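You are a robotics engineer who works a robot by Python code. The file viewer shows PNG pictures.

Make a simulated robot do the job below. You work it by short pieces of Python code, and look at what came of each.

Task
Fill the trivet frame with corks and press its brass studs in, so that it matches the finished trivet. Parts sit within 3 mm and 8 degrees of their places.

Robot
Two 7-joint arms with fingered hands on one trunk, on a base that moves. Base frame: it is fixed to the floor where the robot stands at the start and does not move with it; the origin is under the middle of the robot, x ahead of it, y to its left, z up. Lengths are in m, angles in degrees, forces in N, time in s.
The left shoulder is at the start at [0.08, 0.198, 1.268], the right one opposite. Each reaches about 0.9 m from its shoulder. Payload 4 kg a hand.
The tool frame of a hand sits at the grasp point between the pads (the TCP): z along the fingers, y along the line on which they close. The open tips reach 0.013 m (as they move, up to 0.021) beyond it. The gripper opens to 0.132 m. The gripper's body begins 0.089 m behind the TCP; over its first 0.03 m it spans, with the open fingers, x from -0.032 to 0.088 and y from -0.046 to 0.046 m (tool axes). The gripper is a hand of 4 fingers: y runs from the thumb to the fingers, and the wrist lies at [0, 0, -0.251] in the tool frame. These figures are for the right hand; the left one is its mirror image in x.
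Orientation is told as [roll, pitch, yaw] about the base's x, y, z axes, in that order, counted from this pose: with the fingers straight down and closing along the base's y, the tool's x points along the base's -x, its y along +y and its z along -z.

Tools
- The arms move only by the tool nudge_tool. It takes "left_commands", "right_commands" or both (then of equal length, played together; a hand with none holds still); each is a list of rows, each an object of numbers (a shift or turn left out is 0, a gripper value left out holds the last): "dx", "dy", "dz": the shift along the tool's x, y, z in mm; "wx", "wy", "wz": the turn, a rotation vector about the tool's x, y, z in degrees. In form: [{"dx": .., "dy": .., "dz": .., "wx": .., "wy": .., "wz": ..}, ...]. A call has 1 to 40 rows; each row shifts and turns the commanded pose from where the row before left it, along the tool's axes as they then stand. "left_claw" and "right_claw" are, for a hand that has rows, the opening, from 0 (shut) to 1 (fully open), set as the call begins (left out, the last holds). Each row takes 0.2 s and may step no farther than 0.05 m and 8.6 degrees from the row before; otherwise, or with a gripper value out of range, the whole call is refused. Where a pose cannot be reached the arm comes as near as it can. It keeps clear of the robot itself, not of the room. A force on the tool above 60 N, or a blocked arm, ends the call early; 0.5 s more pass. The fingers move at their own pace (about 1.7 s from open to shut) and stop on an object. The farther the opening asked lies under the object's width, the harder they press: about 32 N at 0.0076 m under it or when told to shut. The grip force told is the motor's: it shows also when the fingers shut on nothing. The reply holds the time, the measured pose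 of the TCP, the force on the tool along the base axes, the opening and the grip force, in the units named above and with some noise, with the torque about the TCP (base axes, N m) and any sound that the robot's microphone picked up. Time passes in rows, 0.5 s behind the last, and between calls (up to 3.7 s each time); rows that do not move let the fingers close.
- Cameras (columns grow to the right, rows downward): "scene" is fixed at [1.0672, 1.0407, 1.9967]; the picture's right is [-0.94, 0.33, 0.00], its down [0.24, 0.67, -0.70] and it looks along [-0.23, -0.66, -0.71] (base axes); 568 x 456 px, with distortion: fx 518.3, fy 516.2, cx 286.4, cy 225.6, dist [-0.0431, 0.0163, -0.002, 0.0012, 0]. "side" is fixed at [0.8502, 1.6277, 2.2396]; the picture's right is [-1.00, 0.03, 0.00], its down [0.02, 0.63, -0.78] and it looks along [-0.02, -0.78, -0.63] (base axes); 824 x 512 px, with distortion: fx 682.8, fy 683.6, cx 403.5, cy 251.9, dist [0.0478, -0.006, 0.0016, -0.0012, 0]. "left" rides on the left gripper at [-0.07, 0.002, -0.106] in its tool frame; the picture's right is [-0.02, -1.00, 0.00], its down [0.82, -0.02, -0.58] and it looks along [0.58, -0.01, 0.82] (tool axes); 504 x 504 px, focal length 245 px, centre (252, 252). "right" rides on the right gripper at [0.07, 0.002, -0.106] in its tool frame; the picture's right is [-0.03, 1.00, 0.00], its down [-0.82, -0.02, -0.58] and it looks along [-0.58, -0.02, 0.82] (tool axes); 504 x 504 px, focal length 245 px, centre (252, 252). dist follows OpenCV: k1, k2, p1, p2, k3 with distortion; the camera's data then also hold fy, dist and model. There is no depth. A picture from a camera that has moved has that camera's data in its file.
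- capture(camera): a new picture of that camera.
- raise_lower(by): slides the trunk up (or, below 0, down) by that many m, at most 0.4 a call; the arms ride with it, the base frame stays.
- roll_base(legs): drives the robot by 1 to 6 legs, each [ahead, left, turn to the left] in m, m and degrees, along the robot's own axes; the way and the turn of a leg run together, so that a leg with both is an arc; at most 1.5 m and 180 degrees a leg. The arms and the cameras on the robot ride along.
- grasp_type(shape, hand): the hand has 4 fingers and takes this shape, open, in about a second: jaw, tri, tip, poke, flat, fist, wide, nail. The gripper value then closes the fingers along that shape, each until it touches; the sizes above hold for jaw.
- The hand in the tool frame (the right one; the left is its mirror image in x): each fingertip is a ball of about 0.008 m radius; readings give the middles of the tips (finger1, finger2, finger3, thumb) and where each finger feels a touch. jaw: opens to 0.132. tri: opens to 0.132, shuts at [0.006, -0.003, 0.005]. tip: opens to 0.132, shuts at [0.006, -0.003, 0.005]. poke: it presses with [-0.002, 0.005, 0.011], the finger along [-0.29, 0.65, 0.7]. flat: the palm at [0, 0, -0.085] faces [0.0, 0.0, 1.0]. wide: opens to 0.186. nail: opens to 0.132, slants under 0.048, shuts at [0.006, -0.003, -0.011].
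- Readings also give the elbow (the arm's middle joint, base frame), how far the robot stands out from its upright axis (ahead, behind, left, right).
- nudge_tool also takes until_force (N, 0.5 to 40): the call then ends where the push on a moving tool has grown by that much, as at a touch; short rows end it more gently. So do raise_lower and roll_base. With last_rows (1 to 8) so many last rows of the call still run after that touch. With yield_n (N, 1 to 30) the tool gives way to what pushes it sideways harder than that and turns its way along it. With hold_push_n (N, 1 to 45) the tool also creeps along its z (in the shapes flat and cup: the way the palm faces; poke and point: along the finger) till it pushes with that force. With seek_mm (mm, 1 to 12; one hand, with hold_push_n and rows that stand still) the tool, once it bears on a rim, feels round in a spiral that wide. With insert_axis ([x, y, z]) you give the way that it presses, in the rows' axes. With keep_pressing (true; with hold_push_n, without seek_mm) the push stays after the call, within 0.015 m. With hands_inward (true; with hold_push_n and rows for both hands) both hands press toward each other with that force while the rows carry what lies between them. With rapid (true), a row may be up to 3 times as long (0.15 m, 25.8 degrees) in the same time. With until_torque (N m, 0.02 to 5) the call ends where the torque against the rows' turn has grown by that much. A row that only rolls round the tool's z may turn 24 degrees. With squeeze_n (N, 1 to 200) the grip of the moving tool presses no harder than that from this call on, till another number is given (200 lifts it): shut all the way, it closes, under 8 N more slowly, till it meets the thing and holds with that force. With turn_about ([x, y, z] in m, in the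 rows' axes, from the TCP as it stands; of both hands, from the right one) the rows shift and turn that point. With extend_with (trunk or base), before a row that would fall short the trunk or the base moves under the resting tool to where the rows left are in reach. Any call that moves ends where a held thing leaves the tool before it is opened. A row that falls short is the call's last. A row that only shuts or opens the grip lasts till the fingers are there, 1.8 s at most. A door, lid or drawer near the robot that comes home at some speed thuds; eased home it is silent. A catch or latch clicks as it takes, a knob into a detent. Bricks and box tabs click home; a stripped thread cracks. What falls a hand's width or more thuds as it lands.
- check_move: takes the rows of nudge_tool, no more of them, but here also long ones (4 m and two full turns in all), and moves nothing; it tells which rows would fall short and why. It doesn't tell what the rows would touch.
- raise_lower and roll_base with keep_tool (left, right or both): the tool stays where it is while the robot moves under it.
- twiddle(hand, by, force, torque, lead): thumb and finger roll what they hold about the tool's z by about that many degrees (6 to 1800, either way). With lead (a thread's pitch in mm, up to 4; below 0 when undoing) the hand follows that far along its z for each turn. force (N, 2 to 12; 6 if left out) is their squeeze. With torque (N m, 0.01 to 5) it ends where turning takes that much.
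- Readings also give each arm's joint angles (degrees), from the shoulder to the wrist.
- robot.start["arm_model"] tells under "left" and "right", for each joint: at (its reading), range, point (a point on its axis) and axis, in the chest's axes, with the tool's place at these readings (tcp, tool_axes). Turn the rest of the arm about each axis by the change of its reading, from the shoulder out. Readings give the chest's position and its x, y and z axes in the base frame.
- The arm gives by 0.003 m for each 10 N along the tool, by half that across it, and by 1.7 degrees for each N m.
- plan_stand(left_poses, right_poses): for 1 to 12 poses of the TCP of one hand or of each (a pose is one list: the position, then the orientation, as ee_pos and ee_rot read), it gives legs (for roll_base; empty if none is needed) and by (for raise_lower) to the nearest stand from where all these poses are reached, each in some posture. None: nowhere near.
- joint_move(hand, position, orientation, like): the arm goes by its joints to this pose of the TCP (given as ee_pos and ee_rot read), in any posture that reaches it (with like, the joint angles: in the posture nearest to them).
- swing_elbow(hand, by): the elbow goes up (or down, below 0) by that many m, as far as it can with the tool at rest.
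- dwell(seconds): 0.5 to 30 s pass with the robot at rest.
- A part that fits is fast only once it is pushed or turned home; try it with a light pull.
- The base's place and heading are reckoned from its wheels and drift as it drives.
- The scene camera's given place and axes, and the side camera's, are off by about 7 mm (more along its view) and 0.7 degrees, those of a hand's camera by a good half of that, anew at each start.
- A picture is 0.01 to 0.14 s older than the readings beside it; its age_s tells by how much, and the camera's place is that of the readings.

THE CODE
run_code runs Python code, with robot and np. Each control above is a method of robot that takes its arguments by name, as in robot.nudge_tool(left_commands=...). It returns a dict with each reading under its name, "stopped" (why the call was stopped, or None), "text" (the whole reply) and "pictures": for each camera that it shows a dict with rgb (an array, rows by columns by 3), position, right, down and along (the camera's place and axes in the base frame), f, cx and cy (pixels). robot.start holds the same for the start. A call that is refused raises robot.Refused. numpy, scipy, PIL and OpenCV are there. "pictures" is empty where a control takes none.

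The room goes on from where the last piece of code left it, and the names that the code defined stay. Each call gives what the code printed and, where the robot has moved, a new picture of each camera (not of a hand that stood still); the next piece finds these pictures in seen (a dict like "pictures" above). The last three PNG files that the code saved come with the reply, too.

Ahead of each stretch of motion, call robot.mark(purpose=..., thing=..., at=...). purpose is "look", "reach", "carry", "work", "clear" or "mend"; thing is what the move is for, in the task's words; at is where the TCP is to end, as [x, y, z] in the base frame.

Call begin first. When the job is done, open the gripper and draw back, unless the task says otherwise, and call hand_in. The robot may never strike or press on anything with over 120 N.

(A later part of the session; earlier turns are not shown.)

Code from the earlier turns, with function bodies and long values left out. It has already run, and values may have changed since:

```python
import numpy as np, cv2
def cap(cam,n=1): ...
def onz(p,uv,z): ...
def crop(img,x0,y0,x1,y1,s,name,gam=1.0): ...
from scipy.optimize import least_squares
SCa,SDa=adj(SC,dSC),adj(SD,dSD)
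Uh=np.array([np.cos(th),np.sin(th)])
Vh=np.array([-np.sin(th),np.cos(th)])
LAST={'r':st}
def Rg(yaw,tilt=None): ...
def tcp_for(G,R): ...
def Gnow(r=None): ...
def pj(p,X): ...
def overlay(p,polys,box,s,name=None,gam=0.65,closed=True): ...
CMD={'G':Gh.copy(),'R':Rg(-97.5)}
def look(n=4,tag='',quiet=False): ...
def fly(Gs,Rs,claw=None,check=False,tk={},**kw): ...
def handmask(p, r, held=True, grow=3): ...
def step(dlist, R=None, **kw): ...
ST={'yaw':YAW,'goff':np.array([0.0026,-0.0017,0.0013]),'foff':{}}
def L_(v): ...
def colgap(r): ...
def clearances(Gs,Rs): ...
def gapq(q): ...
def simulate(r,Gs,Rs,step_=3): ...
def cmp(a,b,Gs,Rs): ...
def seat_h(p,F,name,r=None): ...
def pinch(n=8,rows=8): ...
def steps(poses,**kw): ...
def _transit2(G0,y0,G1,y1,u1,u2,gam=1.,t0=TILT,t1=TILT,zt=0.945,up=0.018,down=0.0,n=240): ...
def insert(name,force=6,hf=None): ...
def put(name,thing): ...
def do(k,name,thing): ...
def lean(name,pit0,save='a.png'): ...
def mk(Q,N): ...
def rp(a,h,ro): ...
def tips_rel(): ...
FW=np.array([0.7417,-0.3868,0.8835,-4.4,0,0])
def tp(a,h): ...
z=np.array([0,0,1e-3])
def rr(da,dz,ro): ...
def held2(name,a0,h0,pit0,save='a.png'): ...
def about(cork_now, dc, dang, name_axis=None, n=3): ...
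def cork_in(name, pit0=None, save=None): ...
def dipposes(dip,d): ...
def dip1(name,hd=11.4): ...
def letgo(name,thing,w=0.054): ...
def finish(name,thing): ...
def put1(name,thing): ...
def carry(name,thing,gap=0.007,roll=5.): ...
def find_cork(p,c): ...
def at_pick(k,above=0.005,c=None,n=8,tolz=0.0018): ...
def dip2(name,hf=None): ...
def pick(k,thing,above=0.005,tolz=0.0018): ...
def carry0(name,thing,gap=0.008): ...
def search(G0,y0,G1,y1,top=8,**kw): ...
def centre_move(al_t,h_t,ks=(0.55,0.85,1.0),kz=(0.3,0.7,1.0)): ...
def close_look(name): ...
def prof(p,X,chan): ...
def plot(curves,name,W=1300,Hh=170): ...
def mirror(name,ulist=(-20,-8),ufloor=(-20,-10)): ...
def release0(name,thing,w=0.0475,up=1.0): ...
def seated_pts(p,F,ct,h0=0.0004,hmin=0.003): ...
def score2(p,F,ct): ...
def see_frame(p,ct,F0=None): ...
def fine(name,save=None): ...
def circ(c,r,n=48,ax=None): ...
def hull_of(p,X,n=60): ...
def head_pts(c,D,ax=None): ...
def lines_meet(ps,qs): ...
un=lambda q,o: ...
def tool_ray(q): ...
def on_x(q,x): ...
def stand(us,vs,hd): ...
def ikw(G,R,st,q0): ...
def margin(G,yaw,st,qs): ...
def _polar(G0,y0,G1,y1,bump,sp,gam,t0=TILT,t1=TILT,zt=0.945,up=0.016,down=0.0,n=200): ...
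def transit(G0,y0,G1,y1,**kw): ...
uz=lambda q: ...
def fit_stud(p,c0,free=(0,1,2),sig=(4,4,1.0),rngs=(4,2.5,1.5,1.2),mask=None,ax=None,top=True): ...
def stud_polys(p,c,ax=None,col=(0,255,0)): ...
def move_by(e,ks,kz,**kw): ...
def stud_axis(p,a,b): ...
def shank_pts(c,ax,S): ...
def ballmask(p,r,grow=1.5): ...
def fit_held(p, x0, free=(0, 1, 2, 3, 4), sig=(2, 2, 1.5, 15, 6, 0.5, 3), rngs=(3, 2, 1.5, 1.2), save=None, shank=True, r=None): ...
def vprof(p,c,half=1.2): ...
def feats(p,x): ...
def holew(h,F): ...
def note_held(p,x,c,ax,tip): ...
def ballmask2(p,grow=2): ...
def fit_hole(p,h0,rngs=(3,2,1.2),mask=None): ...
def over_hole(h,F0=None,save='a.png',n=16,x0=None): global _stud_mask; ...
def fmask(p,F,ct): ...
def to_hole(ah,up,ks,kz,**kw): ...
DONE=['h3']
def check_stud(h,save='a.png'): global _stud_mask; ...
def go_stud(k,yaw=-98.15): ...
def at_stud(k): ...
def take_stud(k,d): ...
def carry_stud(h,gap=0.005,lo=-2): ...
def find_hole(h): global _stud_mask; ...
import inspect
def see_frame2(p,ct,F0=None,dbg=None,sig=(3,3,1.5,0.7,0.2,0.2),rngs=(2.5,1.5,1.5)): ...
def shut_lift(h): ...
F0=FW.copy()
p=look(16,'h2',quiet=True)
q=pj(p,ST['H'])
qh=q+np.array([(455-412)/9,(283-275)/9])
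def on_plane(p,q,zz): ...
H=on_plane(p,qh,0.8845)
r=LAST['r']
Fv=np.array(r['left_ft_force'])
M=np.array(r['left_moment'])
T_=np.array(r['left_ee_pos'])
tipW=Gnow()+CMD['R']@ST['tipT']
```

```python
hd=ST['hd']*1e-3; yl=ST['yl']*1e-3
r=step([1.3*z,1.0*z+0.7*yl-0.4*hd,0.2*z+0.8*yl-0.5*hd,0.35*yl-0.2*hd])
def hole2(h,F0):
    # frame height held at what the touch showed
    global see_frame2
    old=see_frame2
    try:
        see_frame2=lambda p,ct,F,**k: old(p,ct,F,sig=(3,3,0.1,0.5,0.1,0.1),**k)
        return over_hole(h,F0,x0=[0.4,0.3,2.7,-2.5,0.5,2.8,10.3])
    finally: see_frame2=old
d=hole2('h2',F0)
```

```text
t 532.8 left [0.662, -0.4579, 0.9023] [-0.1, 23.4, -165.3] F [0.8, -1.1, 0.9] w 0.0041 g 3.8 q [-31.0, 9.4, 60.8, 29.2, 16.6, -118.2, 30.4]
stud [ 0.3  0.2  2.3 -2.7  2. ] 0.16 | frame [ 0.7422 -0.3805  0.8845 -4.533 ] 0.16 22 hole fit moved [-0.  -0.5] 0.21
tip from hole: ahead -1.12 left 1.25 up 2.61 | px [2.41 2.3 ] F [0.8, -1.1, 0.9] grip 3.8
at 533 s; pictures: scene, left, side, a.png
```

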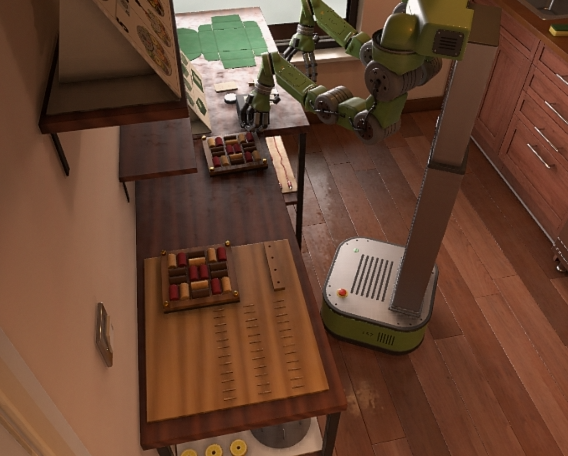

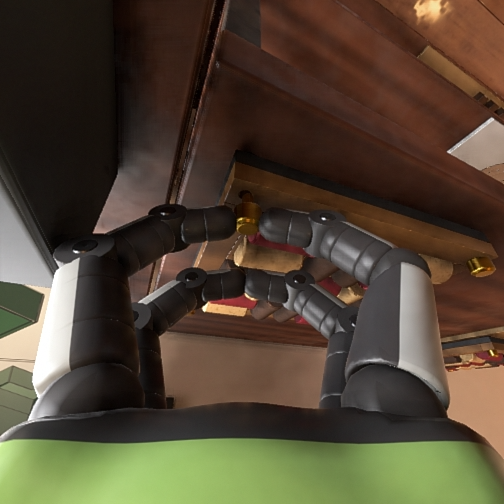

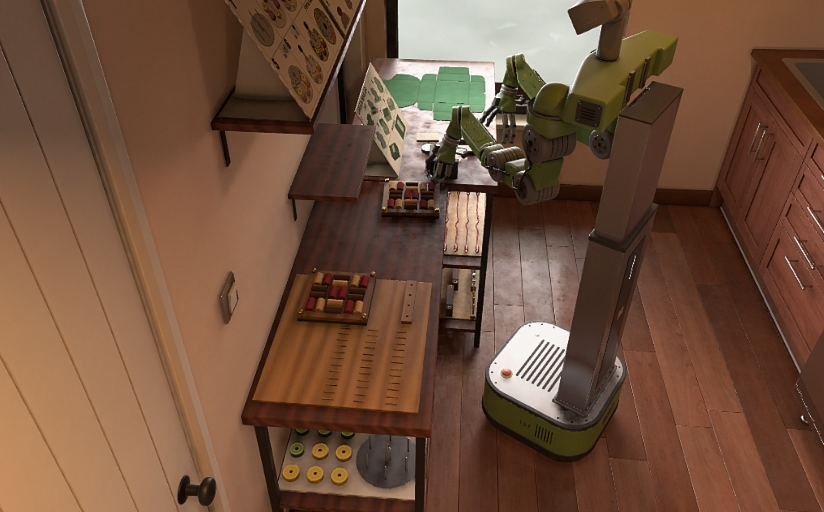

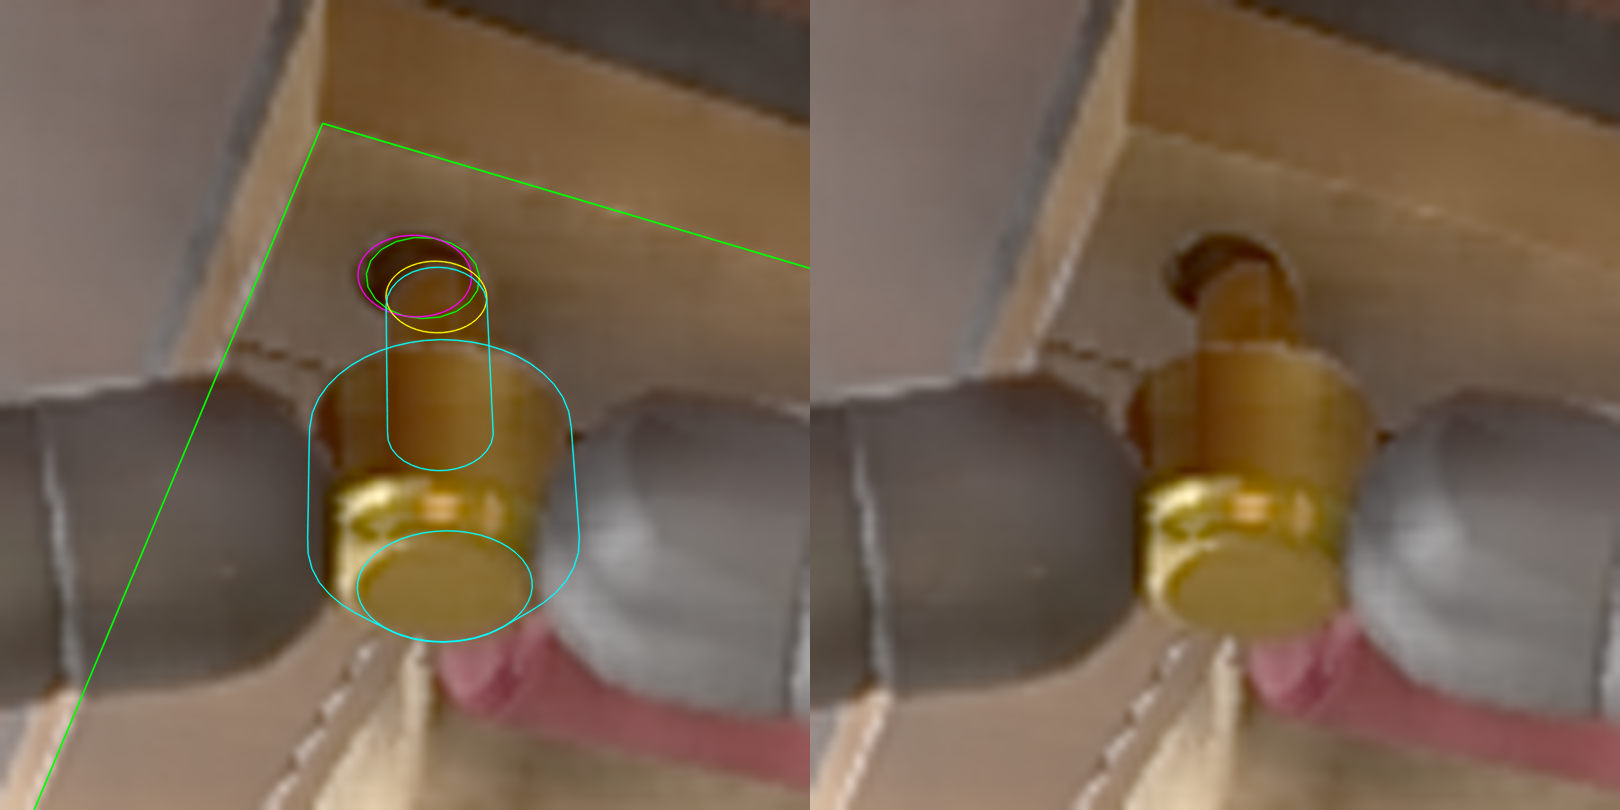

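```python
r=step([-0.25*yl+0.2*hd-0.7*z,-0.15*yl+0.1*hd-0.8*z,-0.9*z,-0.9*z,-0.9*z,-0.9*z],until_force=2)
print([l for l in r['text'].split('\n') if 'heard' in l or 'left_touch' in l])
F0=ST['F'].copy(); d=hole2('h2',F0)
```

```text
t 534.5 left [0.6624, -0.46, 0.8976] [-0.1, 23.2, -165.2] F [-0.3, -0.8, -0.3] w 0.0041 g 3.3 q [-30.9, 9.7, 60.0, 29.0, 16.2, -117.3, 30.1]
['left_touch: [[-0.0187, 0.007, -0.0087], -, -, [-0.0175, -0.0066, -0.0099]]']
stud [ 0.2  0.   2.3 -5.2  3.1] 0.23 | frame [ 0.7408 -0.3825  0.8845 -5.5536] 0.09 16 hole fit moved [0.  0.8] 0.08
tip from hole: ahead 1.99 left -3.25 up -1.94 | px [-6.58 -0.23] F [-0.3, -0.8, -0.3] grip 3.3
at 535 s; pictures: scene, left, side, a.png
```

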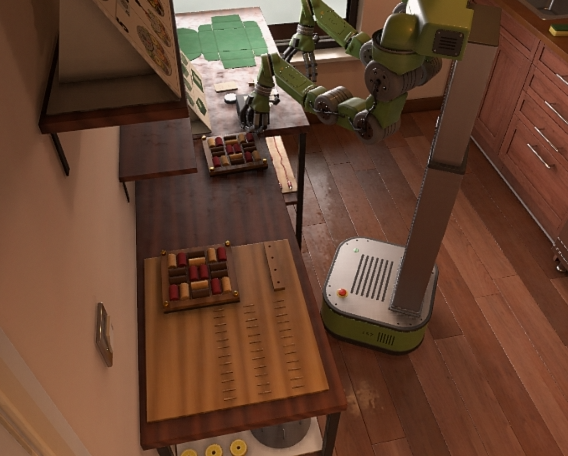

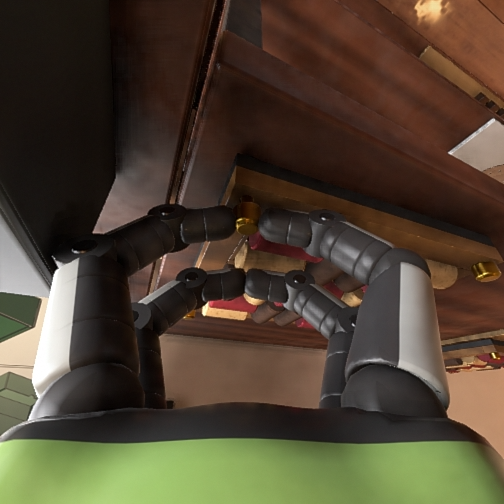

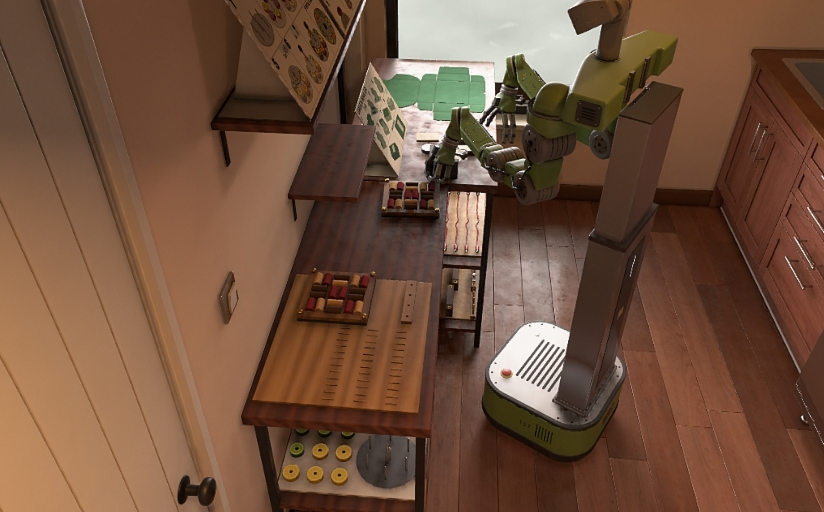

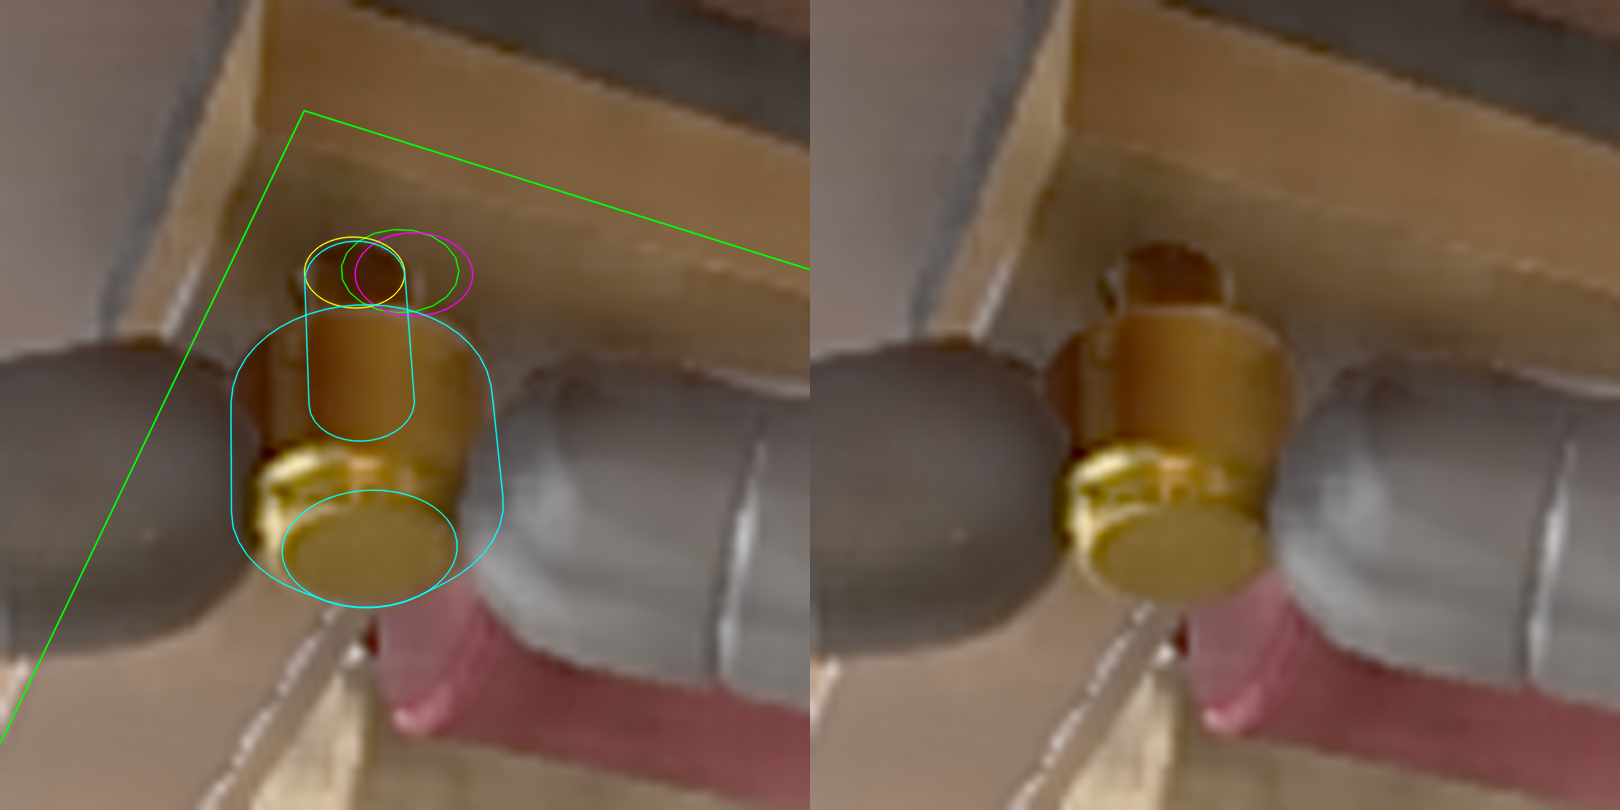

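```python
p=look(16,'h2',quiet=True)
overlay(p,[],(0,100,250,380),5,'a.png',gam=0.5)
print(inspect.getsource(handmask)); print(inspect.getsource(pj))
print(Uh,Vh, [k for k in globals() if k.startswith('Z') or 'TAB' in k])
sd=cap('side',8); crop(sd['f32'],400,90,500,230,8,'b.png',0.6)
```

```text
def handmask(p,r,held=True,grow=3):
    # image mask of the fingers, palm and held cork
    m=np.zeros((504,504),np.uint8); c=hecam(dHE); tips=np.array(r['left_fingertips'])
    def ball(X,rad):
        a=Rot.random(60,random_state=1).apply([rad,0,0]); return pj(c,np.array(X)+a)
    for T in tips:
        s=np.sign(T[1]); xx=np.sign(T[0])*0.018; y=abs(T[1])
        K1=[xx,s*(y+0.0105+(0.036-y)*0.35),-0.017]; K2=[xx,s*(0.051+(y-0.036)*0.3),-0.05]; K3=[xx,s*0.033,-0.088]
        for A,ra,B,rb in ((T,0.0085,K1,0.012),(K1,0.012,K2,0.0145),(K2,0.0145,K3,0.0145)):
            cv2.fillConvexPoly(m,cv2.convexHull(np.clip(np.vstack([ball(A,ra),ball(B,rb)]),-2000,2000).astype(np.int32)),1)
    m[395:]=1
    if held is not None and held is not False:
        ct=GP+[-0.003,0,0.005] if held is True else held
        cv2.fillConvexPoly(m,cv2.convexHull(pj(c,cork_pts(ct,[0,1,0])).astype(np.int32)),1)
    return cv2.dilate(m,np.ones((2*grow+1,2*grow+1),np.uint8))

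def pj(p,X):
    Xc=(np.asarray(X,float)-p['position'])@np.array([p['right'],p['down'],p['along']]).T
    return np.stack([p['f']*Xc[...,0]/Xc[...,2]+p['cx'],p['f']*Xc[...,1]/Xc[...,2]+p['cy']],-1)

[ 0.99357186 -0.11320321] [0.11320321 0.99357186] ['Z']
at 535 s; pictures: a.png, b.png
```

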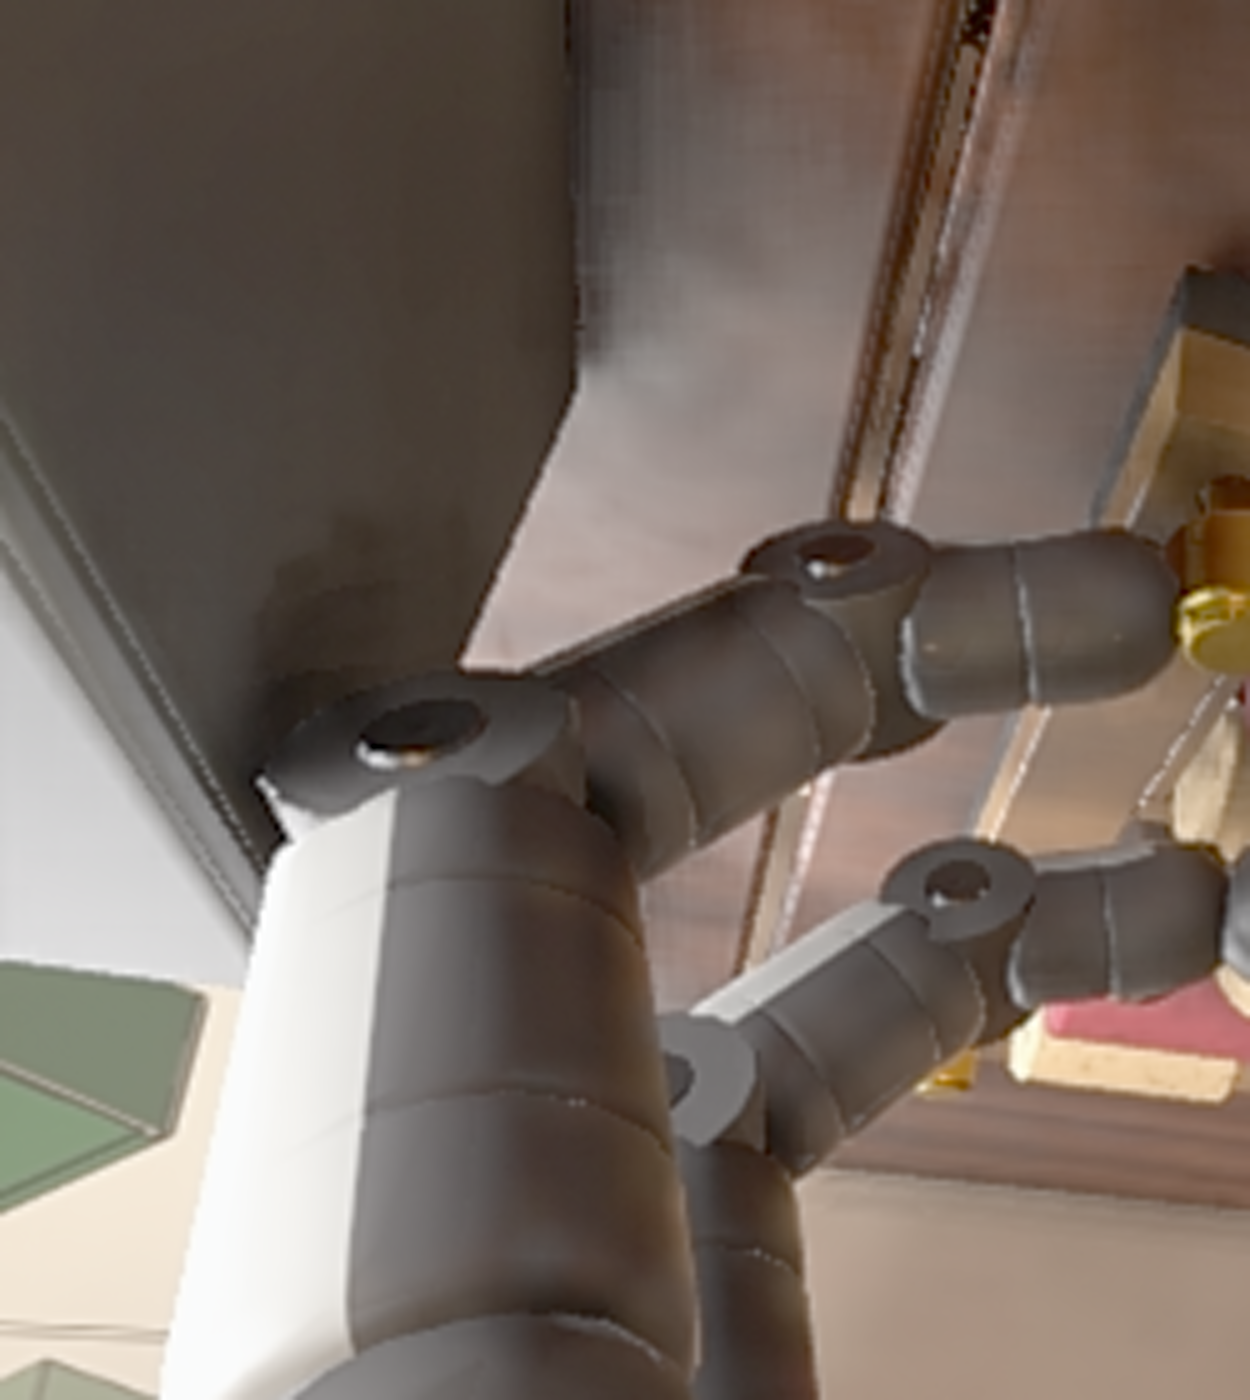

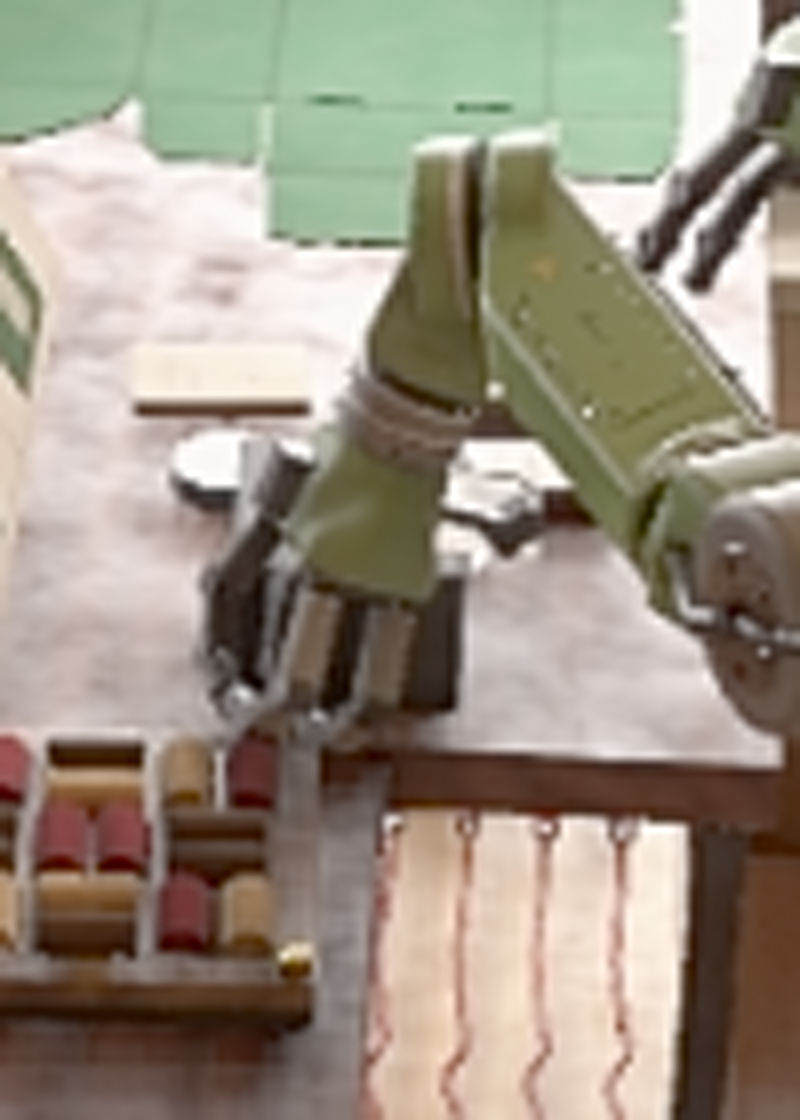

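```python
def hray(p,q):
    d=(q[0]-p['cx'])/p['f']*np.array(p['right'])+(q[1]-p['cy'])/p['f']*np.array(p['down'])+np.array(p['along']); return d/np.linalg.norm(d)
def hz(p,q,zz): d=hray(p,q); return p['position']+d*(zz-p['position'][2])/d[2]
for zz in (0.855,0.862,0.869):
    A=hz(p,(113.5,100),zz); B=hz(p,(115.3,179),zz); print(zz,A.round(4),B.round(4))
for zz in (0.855,0.862,0.869): print('side',zz,onz(SDa,(428.5,178.5),zz),onz(SDa,(457,178.7),zz))
# knuckle: joint disc centre and its outer edge
Rt=p['Rt']; camT_=Rt.T@(p['position']-p['tcp']); print('cam',camT_.round(4),p['position'].round(4))
for xx in (-0.028,-0.030,-0.032):
    for q in ((83,246.5),(52,255)):
        d=Rt.T@hray(p,q); X=camT_+d*(xx-camT_[0])/d[0]; print(xx,q,X.round(4),(p['tcp']+Rt@X).round(4))
```

```text
0.855 [ 0.6299 -0.532   0.855 ] [ 0.6799 -0.5389  0.855 ]
0.862 [ 0.6254 -0.5293  0.862 ] [ 0.6724 -0.5359  0.862 ]
0.869 [ 0.6209 -0.5267  0.869 ] [ 0.6648 -0.5328  0.869 ]
side 0.855 [[ 0.67504111 -0.54135773  0.855     ]] [[ 0.56855799 -0.53572298  0.855     ]]
side 0.862 [[ 0.67591387 -0.53040536  0.862     ]] [[ 0.56996966 -0.52479913  0.862     ]]
side 0.869 [[ 0.67678663 -0.51945299  0.869     ]] [[ 0.57138133 -0.51387528  0.869     ]]
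cam [-0.0728  0.0005 -0.1097] [ 0.5561 -0.4888  0.9698]
-0.028 (83, 246.5) [-0.028   0.0514 -0.0461] [ 0.6332 -0.521   0.9288]
-0.028 (52, 255) [-0.028   0.0579 -0.0508] [ 0.633  -0.5277  0.9332]
-0.03 (83, 246.5) [-0.03    0.0492 -0.0489] [ 0.6297 -0.5196  0.9307]
-0.03 (52, 255) [-0.03    0.0553 -0.0535] [ 0.6296 -0.526   0.9348]
-0.032 (83, 246.5) [-0.032   0.0469 -0.0518] [ 0.6263 -0.5181  0.9325]
-0.032 (52, 255) [-0.032   0.0528 -0.0561] [ 0.6261 -0.5242  0.9365]
at 535 s; pictures: none, as the robot has not moved
```

```python
robot.mark(purpose='work',thing='brass stud',at=L_(tcp_for(CMD['G']-8*z,CMD['R'])))
r=step([-0.25*yl-0.9*z,-0.15*yl-1.0*z]+[-1.0*z]*11,until_force=6)
print([l for l in r['text'].split('\n') if 'heard' in l or 'left_touch' in l or 'left_moment' in l])
p=look(16,'h2 pressed'); overlay(p,[],(200,160,300,260),9,'a.png',gam=0.5)
```

```text
t 537.4 STOPPED stopped in row 12 (left hand): the force on the tool changed by as much as was asked; the commanded pose now lies on the row's line, as far along as the tool got left [0.6609, -0.4607, 0.8912] [0.0, 23.2, -165.2] F [2.0, -1.6, 1.3] w 0.0038 g 8.1 q [-31.1, 9.9, 59.1, 28.8, 15.6, -116.1, 30.0]
  !! heard: snap
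['left_moment: [-0.04, 0.04, 0.01]', 'left_touch: [[-0.0189, 0.0072, -0.0056], -, -, [-0.0169, -0.0071, -0.0111]]', 'heard: snap']
h2 pressed G [ 0.6406 -0.4661  0.8945] read-cmd [ 0.6 -0.1 -6.9] [ 0.02 -0.07 -0.2 ]
at 537 s; pictures: scene, left, side, a.png
```

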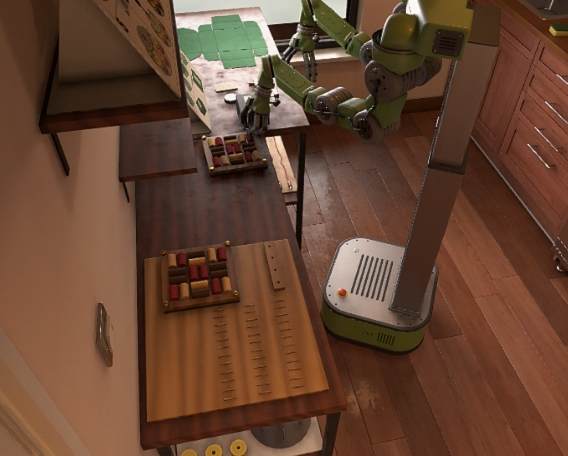

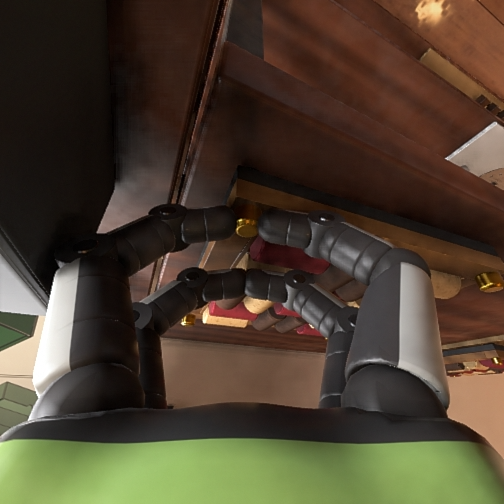

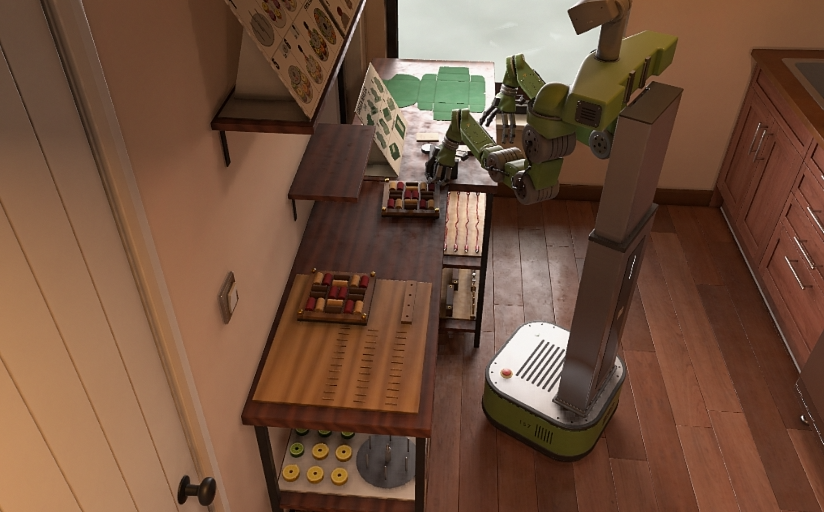

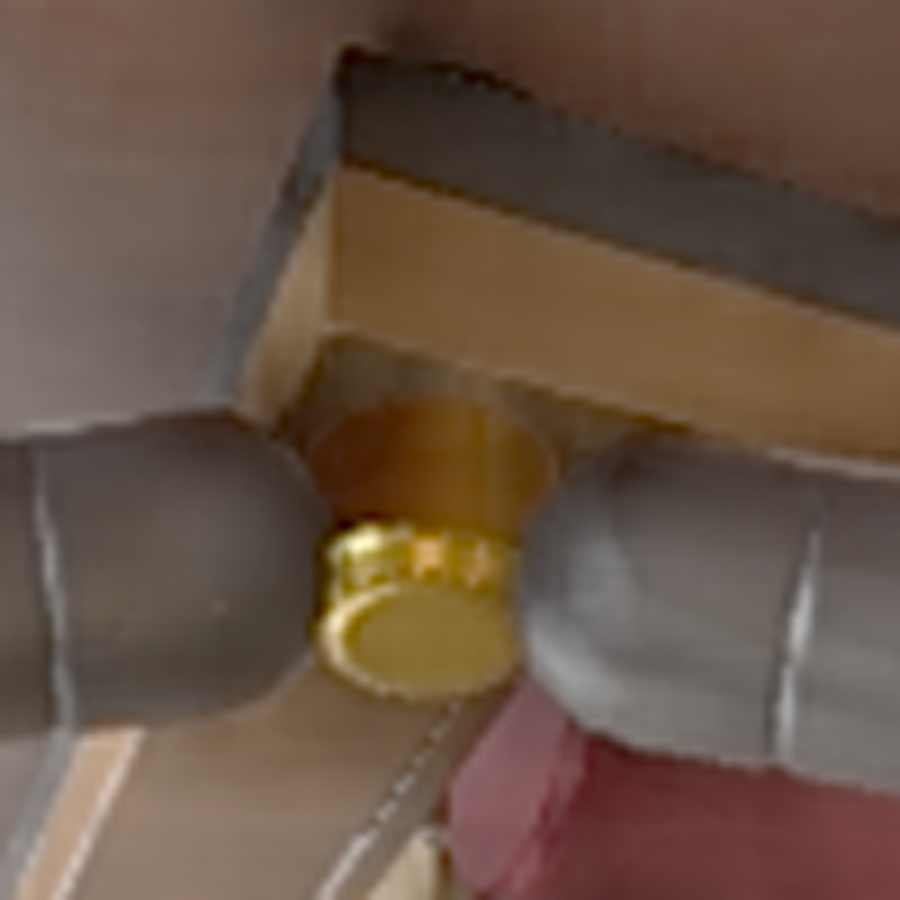

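```python
r=step([1.2*z+0.4*hd-0.4*yl,1.2*z+0.2*hd-0.3*yl,1.1*z,0.8*z]+[0*z]*3)
print([l for l in r['text'].split('\n') if 'heard' in l or 'stopped' in l or 'left_touch' in l or 'left_mean' in l])
p=look(16,'h2 pulled'); overlay(p,[],(200,160,300,260),9,'a.png',gam=0.5)
```

```text
t 538.8 left [0.6623, -0.461, 0.8941] [-0.1, 23.4, -165.2] F [-2.9, 0.2, -3.9] w 0.0034 g 8.0 q [-31.1, 10.1, 59.2, 28.7, 15.6, -116.5, 30.0]
['left_mean force: [-2.26, 0.78, -3.63]', 'left_touch: [[-0.0193, 0.0061, -0.0054], -, -, [-0.0185, -0.0068, -0.0074]]']
h2 pulled G [ 0.642  -0.4664  0.8973] read-cmd [ 1.2  0.1 -8.3] [ 0.16 -0.24 -0.16]
at 539 s; pictures: scene, side, a.png
```

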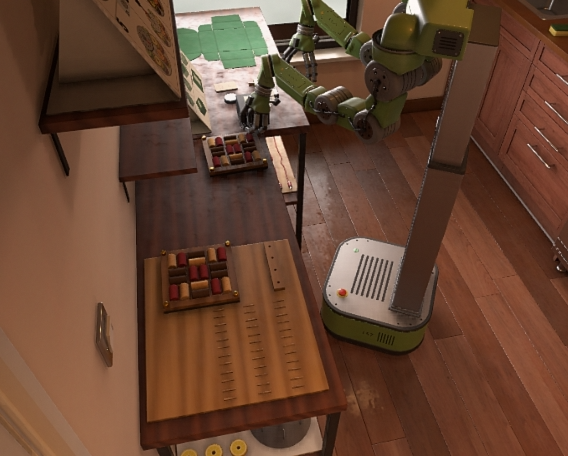

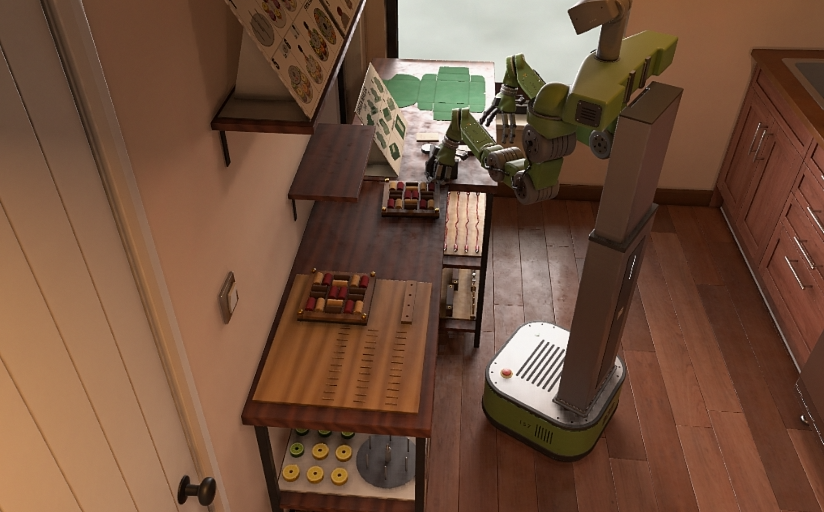

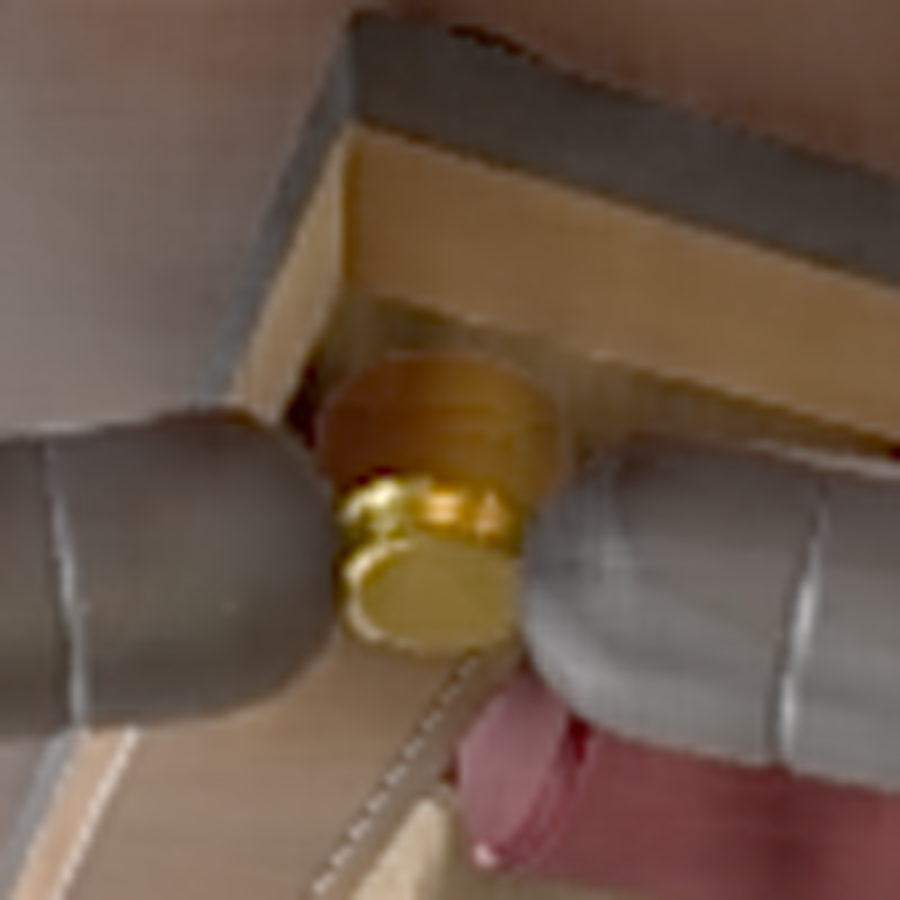

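```python
robot.mark(purpose='clear',thing='brass stud',at=L_(tcp_for(CMD['G']+13*z+5*yl,CMD['R'])))
r=step([0.5*z,2*z+0.5*yl,3.5*z+0.8*yl,4*z+1.7*yl,3*z+2*yl],left_claw=0.016/0.132)
print([l for l in r['text'].split('\n') if 'heard' in l or 'left_touch' in l])
ST['F']=np.r_[0.7420,-0.3812,0.8842,-4.6,0,0]
check_stud('h2'); DONE.append('h2')
```

```text
t 541.1 left [0.6608, -0.4557, 0.9066] [0.0, 23.2, -165.2] F [-0.9, -0.2, 0.3] w 0.0156 g 0.1 q [-31.0, 8.2, 62.4, 29.4, 17.2, -119.2, 30.7]
[]
h2 gap under the head mm 1.0 off [ 0.  -0.6] fit 0.21 frame [ 0.7419 -0.3815  0.8841 -4.6308] 0.12 21
at 541 s; pictures: scene, left, side, a.png
```

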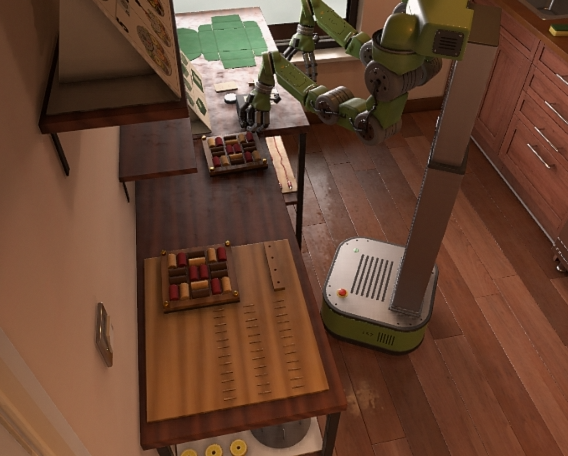

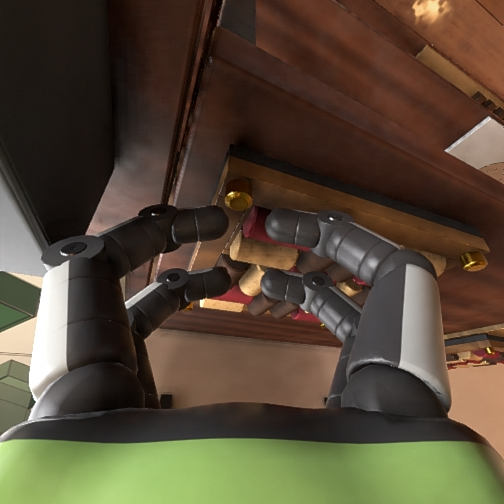

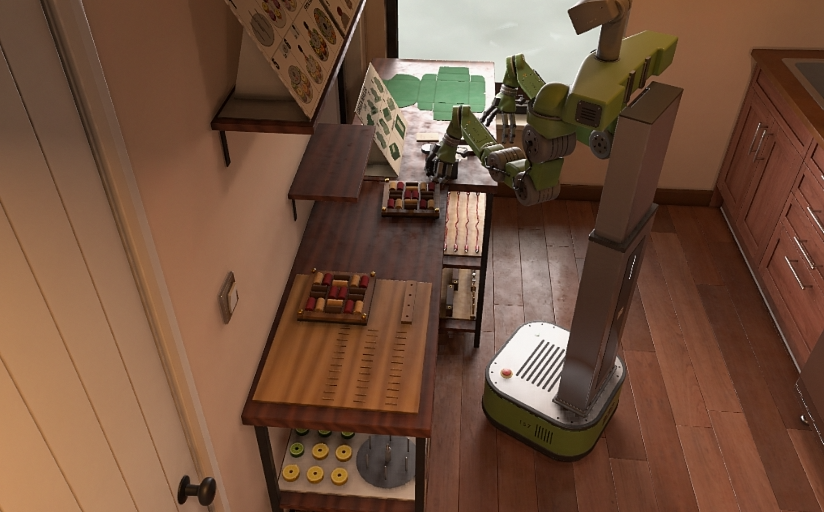

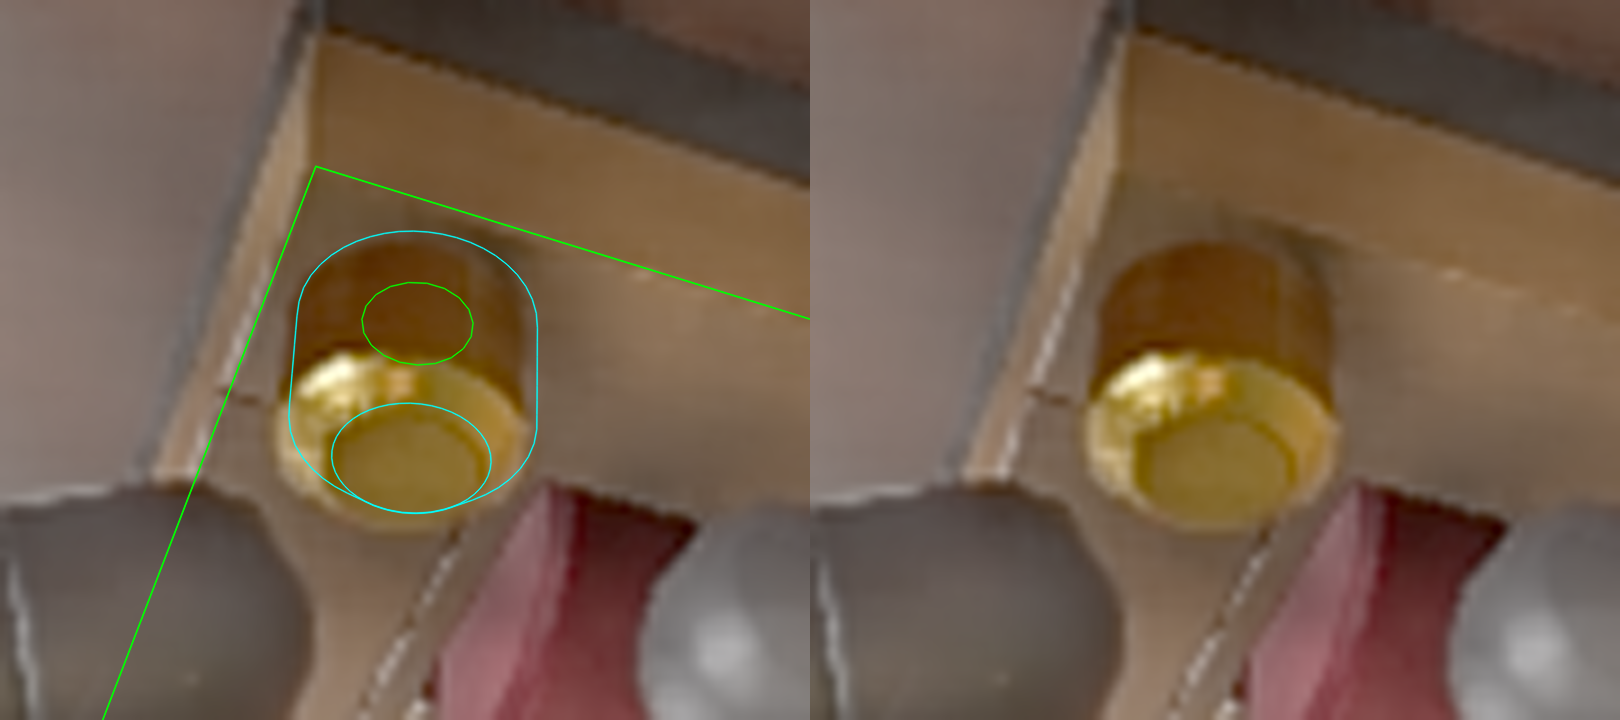

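```python
def away(G1,y1,t1,n=80):
    s=np.linspace(0,1,n); G0=CMD['G']; G1=np.array(G1,float); M=G0+[0.0,0.03,0.075]
    Gs=((1-s)**2)[:,None]*G0+(2*s*(1-s))[:,None]*M+(s**2)[:,None]*G1; k=s*s*(3-2*s)
    return Gs,np.array([Rg(ST['yaw']+(y1-ST['yaw'])*a,ST['tilt']+(t1-ST['tilt'])*a) for a in k])
for G1,y1,t1 in(((0.60,-0.38,1.03),-175,20),((0.60,-0.41,1.03),-170,20),((0.62,-0.41,1.03),-170,15),((0.58,-0.42,1.02),-170,10),((0.62,-0.40,1.04),-180,20),((0.60,-0.42,1.03),-165,10)):
    Gs,Rs=away(G1,y1,t1); qs=simulate(LAST['r'],Gs,Rs,4); g=[gapq(q) for q in qs]
    print(G1,y1,t1,'col gap',round(min(g),3),qs[-1].round(0),np.round(clearances(Gs,Rs),3),end=' '); fly(Gs,Rs,check=True)
print([(j['range']) for j in robot.start['arm_model']['left']['joints']] if 'joints' in robot.start['arm_model']['left'] else robot.start['arm_model']['left'])
```

```text
(0.6, -0.38, 1.03) -175 20 col gap 0.078 [ -30.  -20.   96.   42.   35. -142.   30.] [0.183 0.405] 9 every row is in reach
(0.6, -0.41, 1.03) -170 20 col gap 0.083 [ -32.  -10.   91.   34.   35. -142.   37.] [0.182 0.438] 9 every row is in reach
(0.62, -0.41, 1.03) -170 15 col gap 0.082 [ -27.   -5.   90.   30.   40. -142.   34.] [0.178 0.45 ] 9 every row is in reach
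(0.58, -0.42, 1.02) -170 10 col gap 0.082 [ -29.   -7.   93.   27.   45. -143.   39.] [0.183 0.448] 9 every row is in reach
(0.62, -0.4, 1.04) -180 20 col gap 0.077 [ -28.  -12.   91.   40.   35. -140.   22.] [0.182 0.425] 9 every row is in reach
(0.6, -0.42, 1.03) -165 10 col gap 0.085 [ -27.   -3.   92.   23.   46. -144.   42.] [0.178 0.458] 9 every row is in reach
{'at': [17.19, 17.99, 95.78, 4.45, 74.25, -163.98, 147.04], 'range': [[-107.0, 107.0], [-66.0, 124.0], [-26.0, 95.0], [2.0, 147.0], [-164.0, 164.0], [-164.0, 164.0], [-172.0, 172.0]], 'point': [[0.0764, 0.1966, 0.1005], [0.0767, 0.1967, 0.0005], [0.1267, 0.2121, -0.1591], [0.2594, 0.2532, -0.0581], [0.3578, 0.2836, -0.0434], [0.5322, 0.3376, 0.0552], [0.5325, 0.3378, -0.0148]], 'axis': [[-0.0026, -0.0007, 1.0], [0.2956, -0.9553, 0.0001], [0.2956, -0.9553, 0.0001], [0.2956, -0.9553, 0.0001], [-0.8405, -0.2602, -0.4752], [-0.7293, -0.4717, 0.4956], [-0.005, -0.0021, 1.0]], 'slides': [False, False, False, False, False, False, False], 'tcp': [0.5334, 0.3381, -0.1961], 'tool_axes': [[-1.0, 0.0006, -0.0049], [0.0006, 1.0, 0.0021], [0.005, 0.0021, -1.0]]}
at 541 s; pictures: scene, side
```

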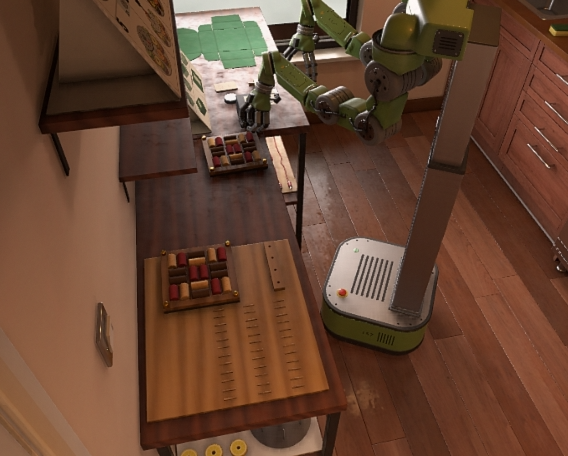

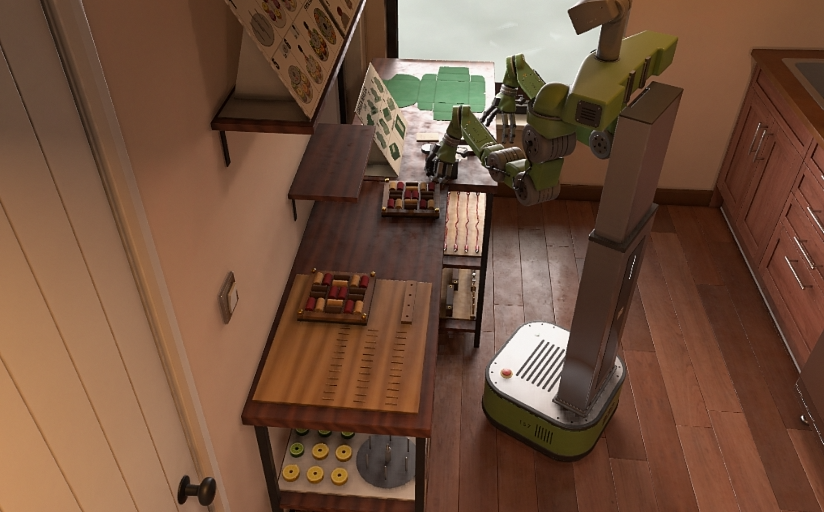

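```python
_stud_mask=None
Gs,Rs=away((0.61,-0.41,1.03),-170,20)
robot.mark(purpose='clear',thing='trivet',at=L_(tcp_for(Gs[-1],Rs[-1])))
k=24
r=fly(Gs[:k+1],Rs[:k+1],tk=dict(acc=0.4,dec=0.9))
r=fly(Gs[k:],Rs[k:],claw=1.0,tk=dict(acc=0.7,dec=0.2)); ST.update(yaw=-170,tilt=20.)
print(colgap(r))
p=look(16,'final'); overlay(p,[],(110,110,400,320),5,'a.png',gam=0.6)
sd=cap('side',12); sc_=cap('scene',12)
crop(sd['f32'],285,165,455,335,7,'b.png',0.6); crop(sc_['f32'],150,120,300,320,6,'c.png',0.6)
```

```text
t 542.4 left [0.6578, -0.4392, 0.9472] [0.4, 22.6, -166.3] F [-0.6, 0.0, -0.4] w 0.0155 g 0.1 q [-30.2, 2.3, 71.9, 31.1, 21.3, -125.2, 30.5]
t 544.2 left [0.6323, -0.4065, 1.0181] [-0.1, 20.4, -170.1] F [0.4, 0.0, 0.6] w 0.1321 g 0.0 q [-30.6, -8.6, 90.5, 32.5, 32.5, -139.6, 34.1]
0.08202836402141658
final G [ 0.6118 -0.4101  1.0224] read-cmd [ 1.8 -0.1 -7.6] [ 0.16 -0.38 -0.07]
at 544 s; pictures: scene, left, side, a.png, b.png, c.png
```

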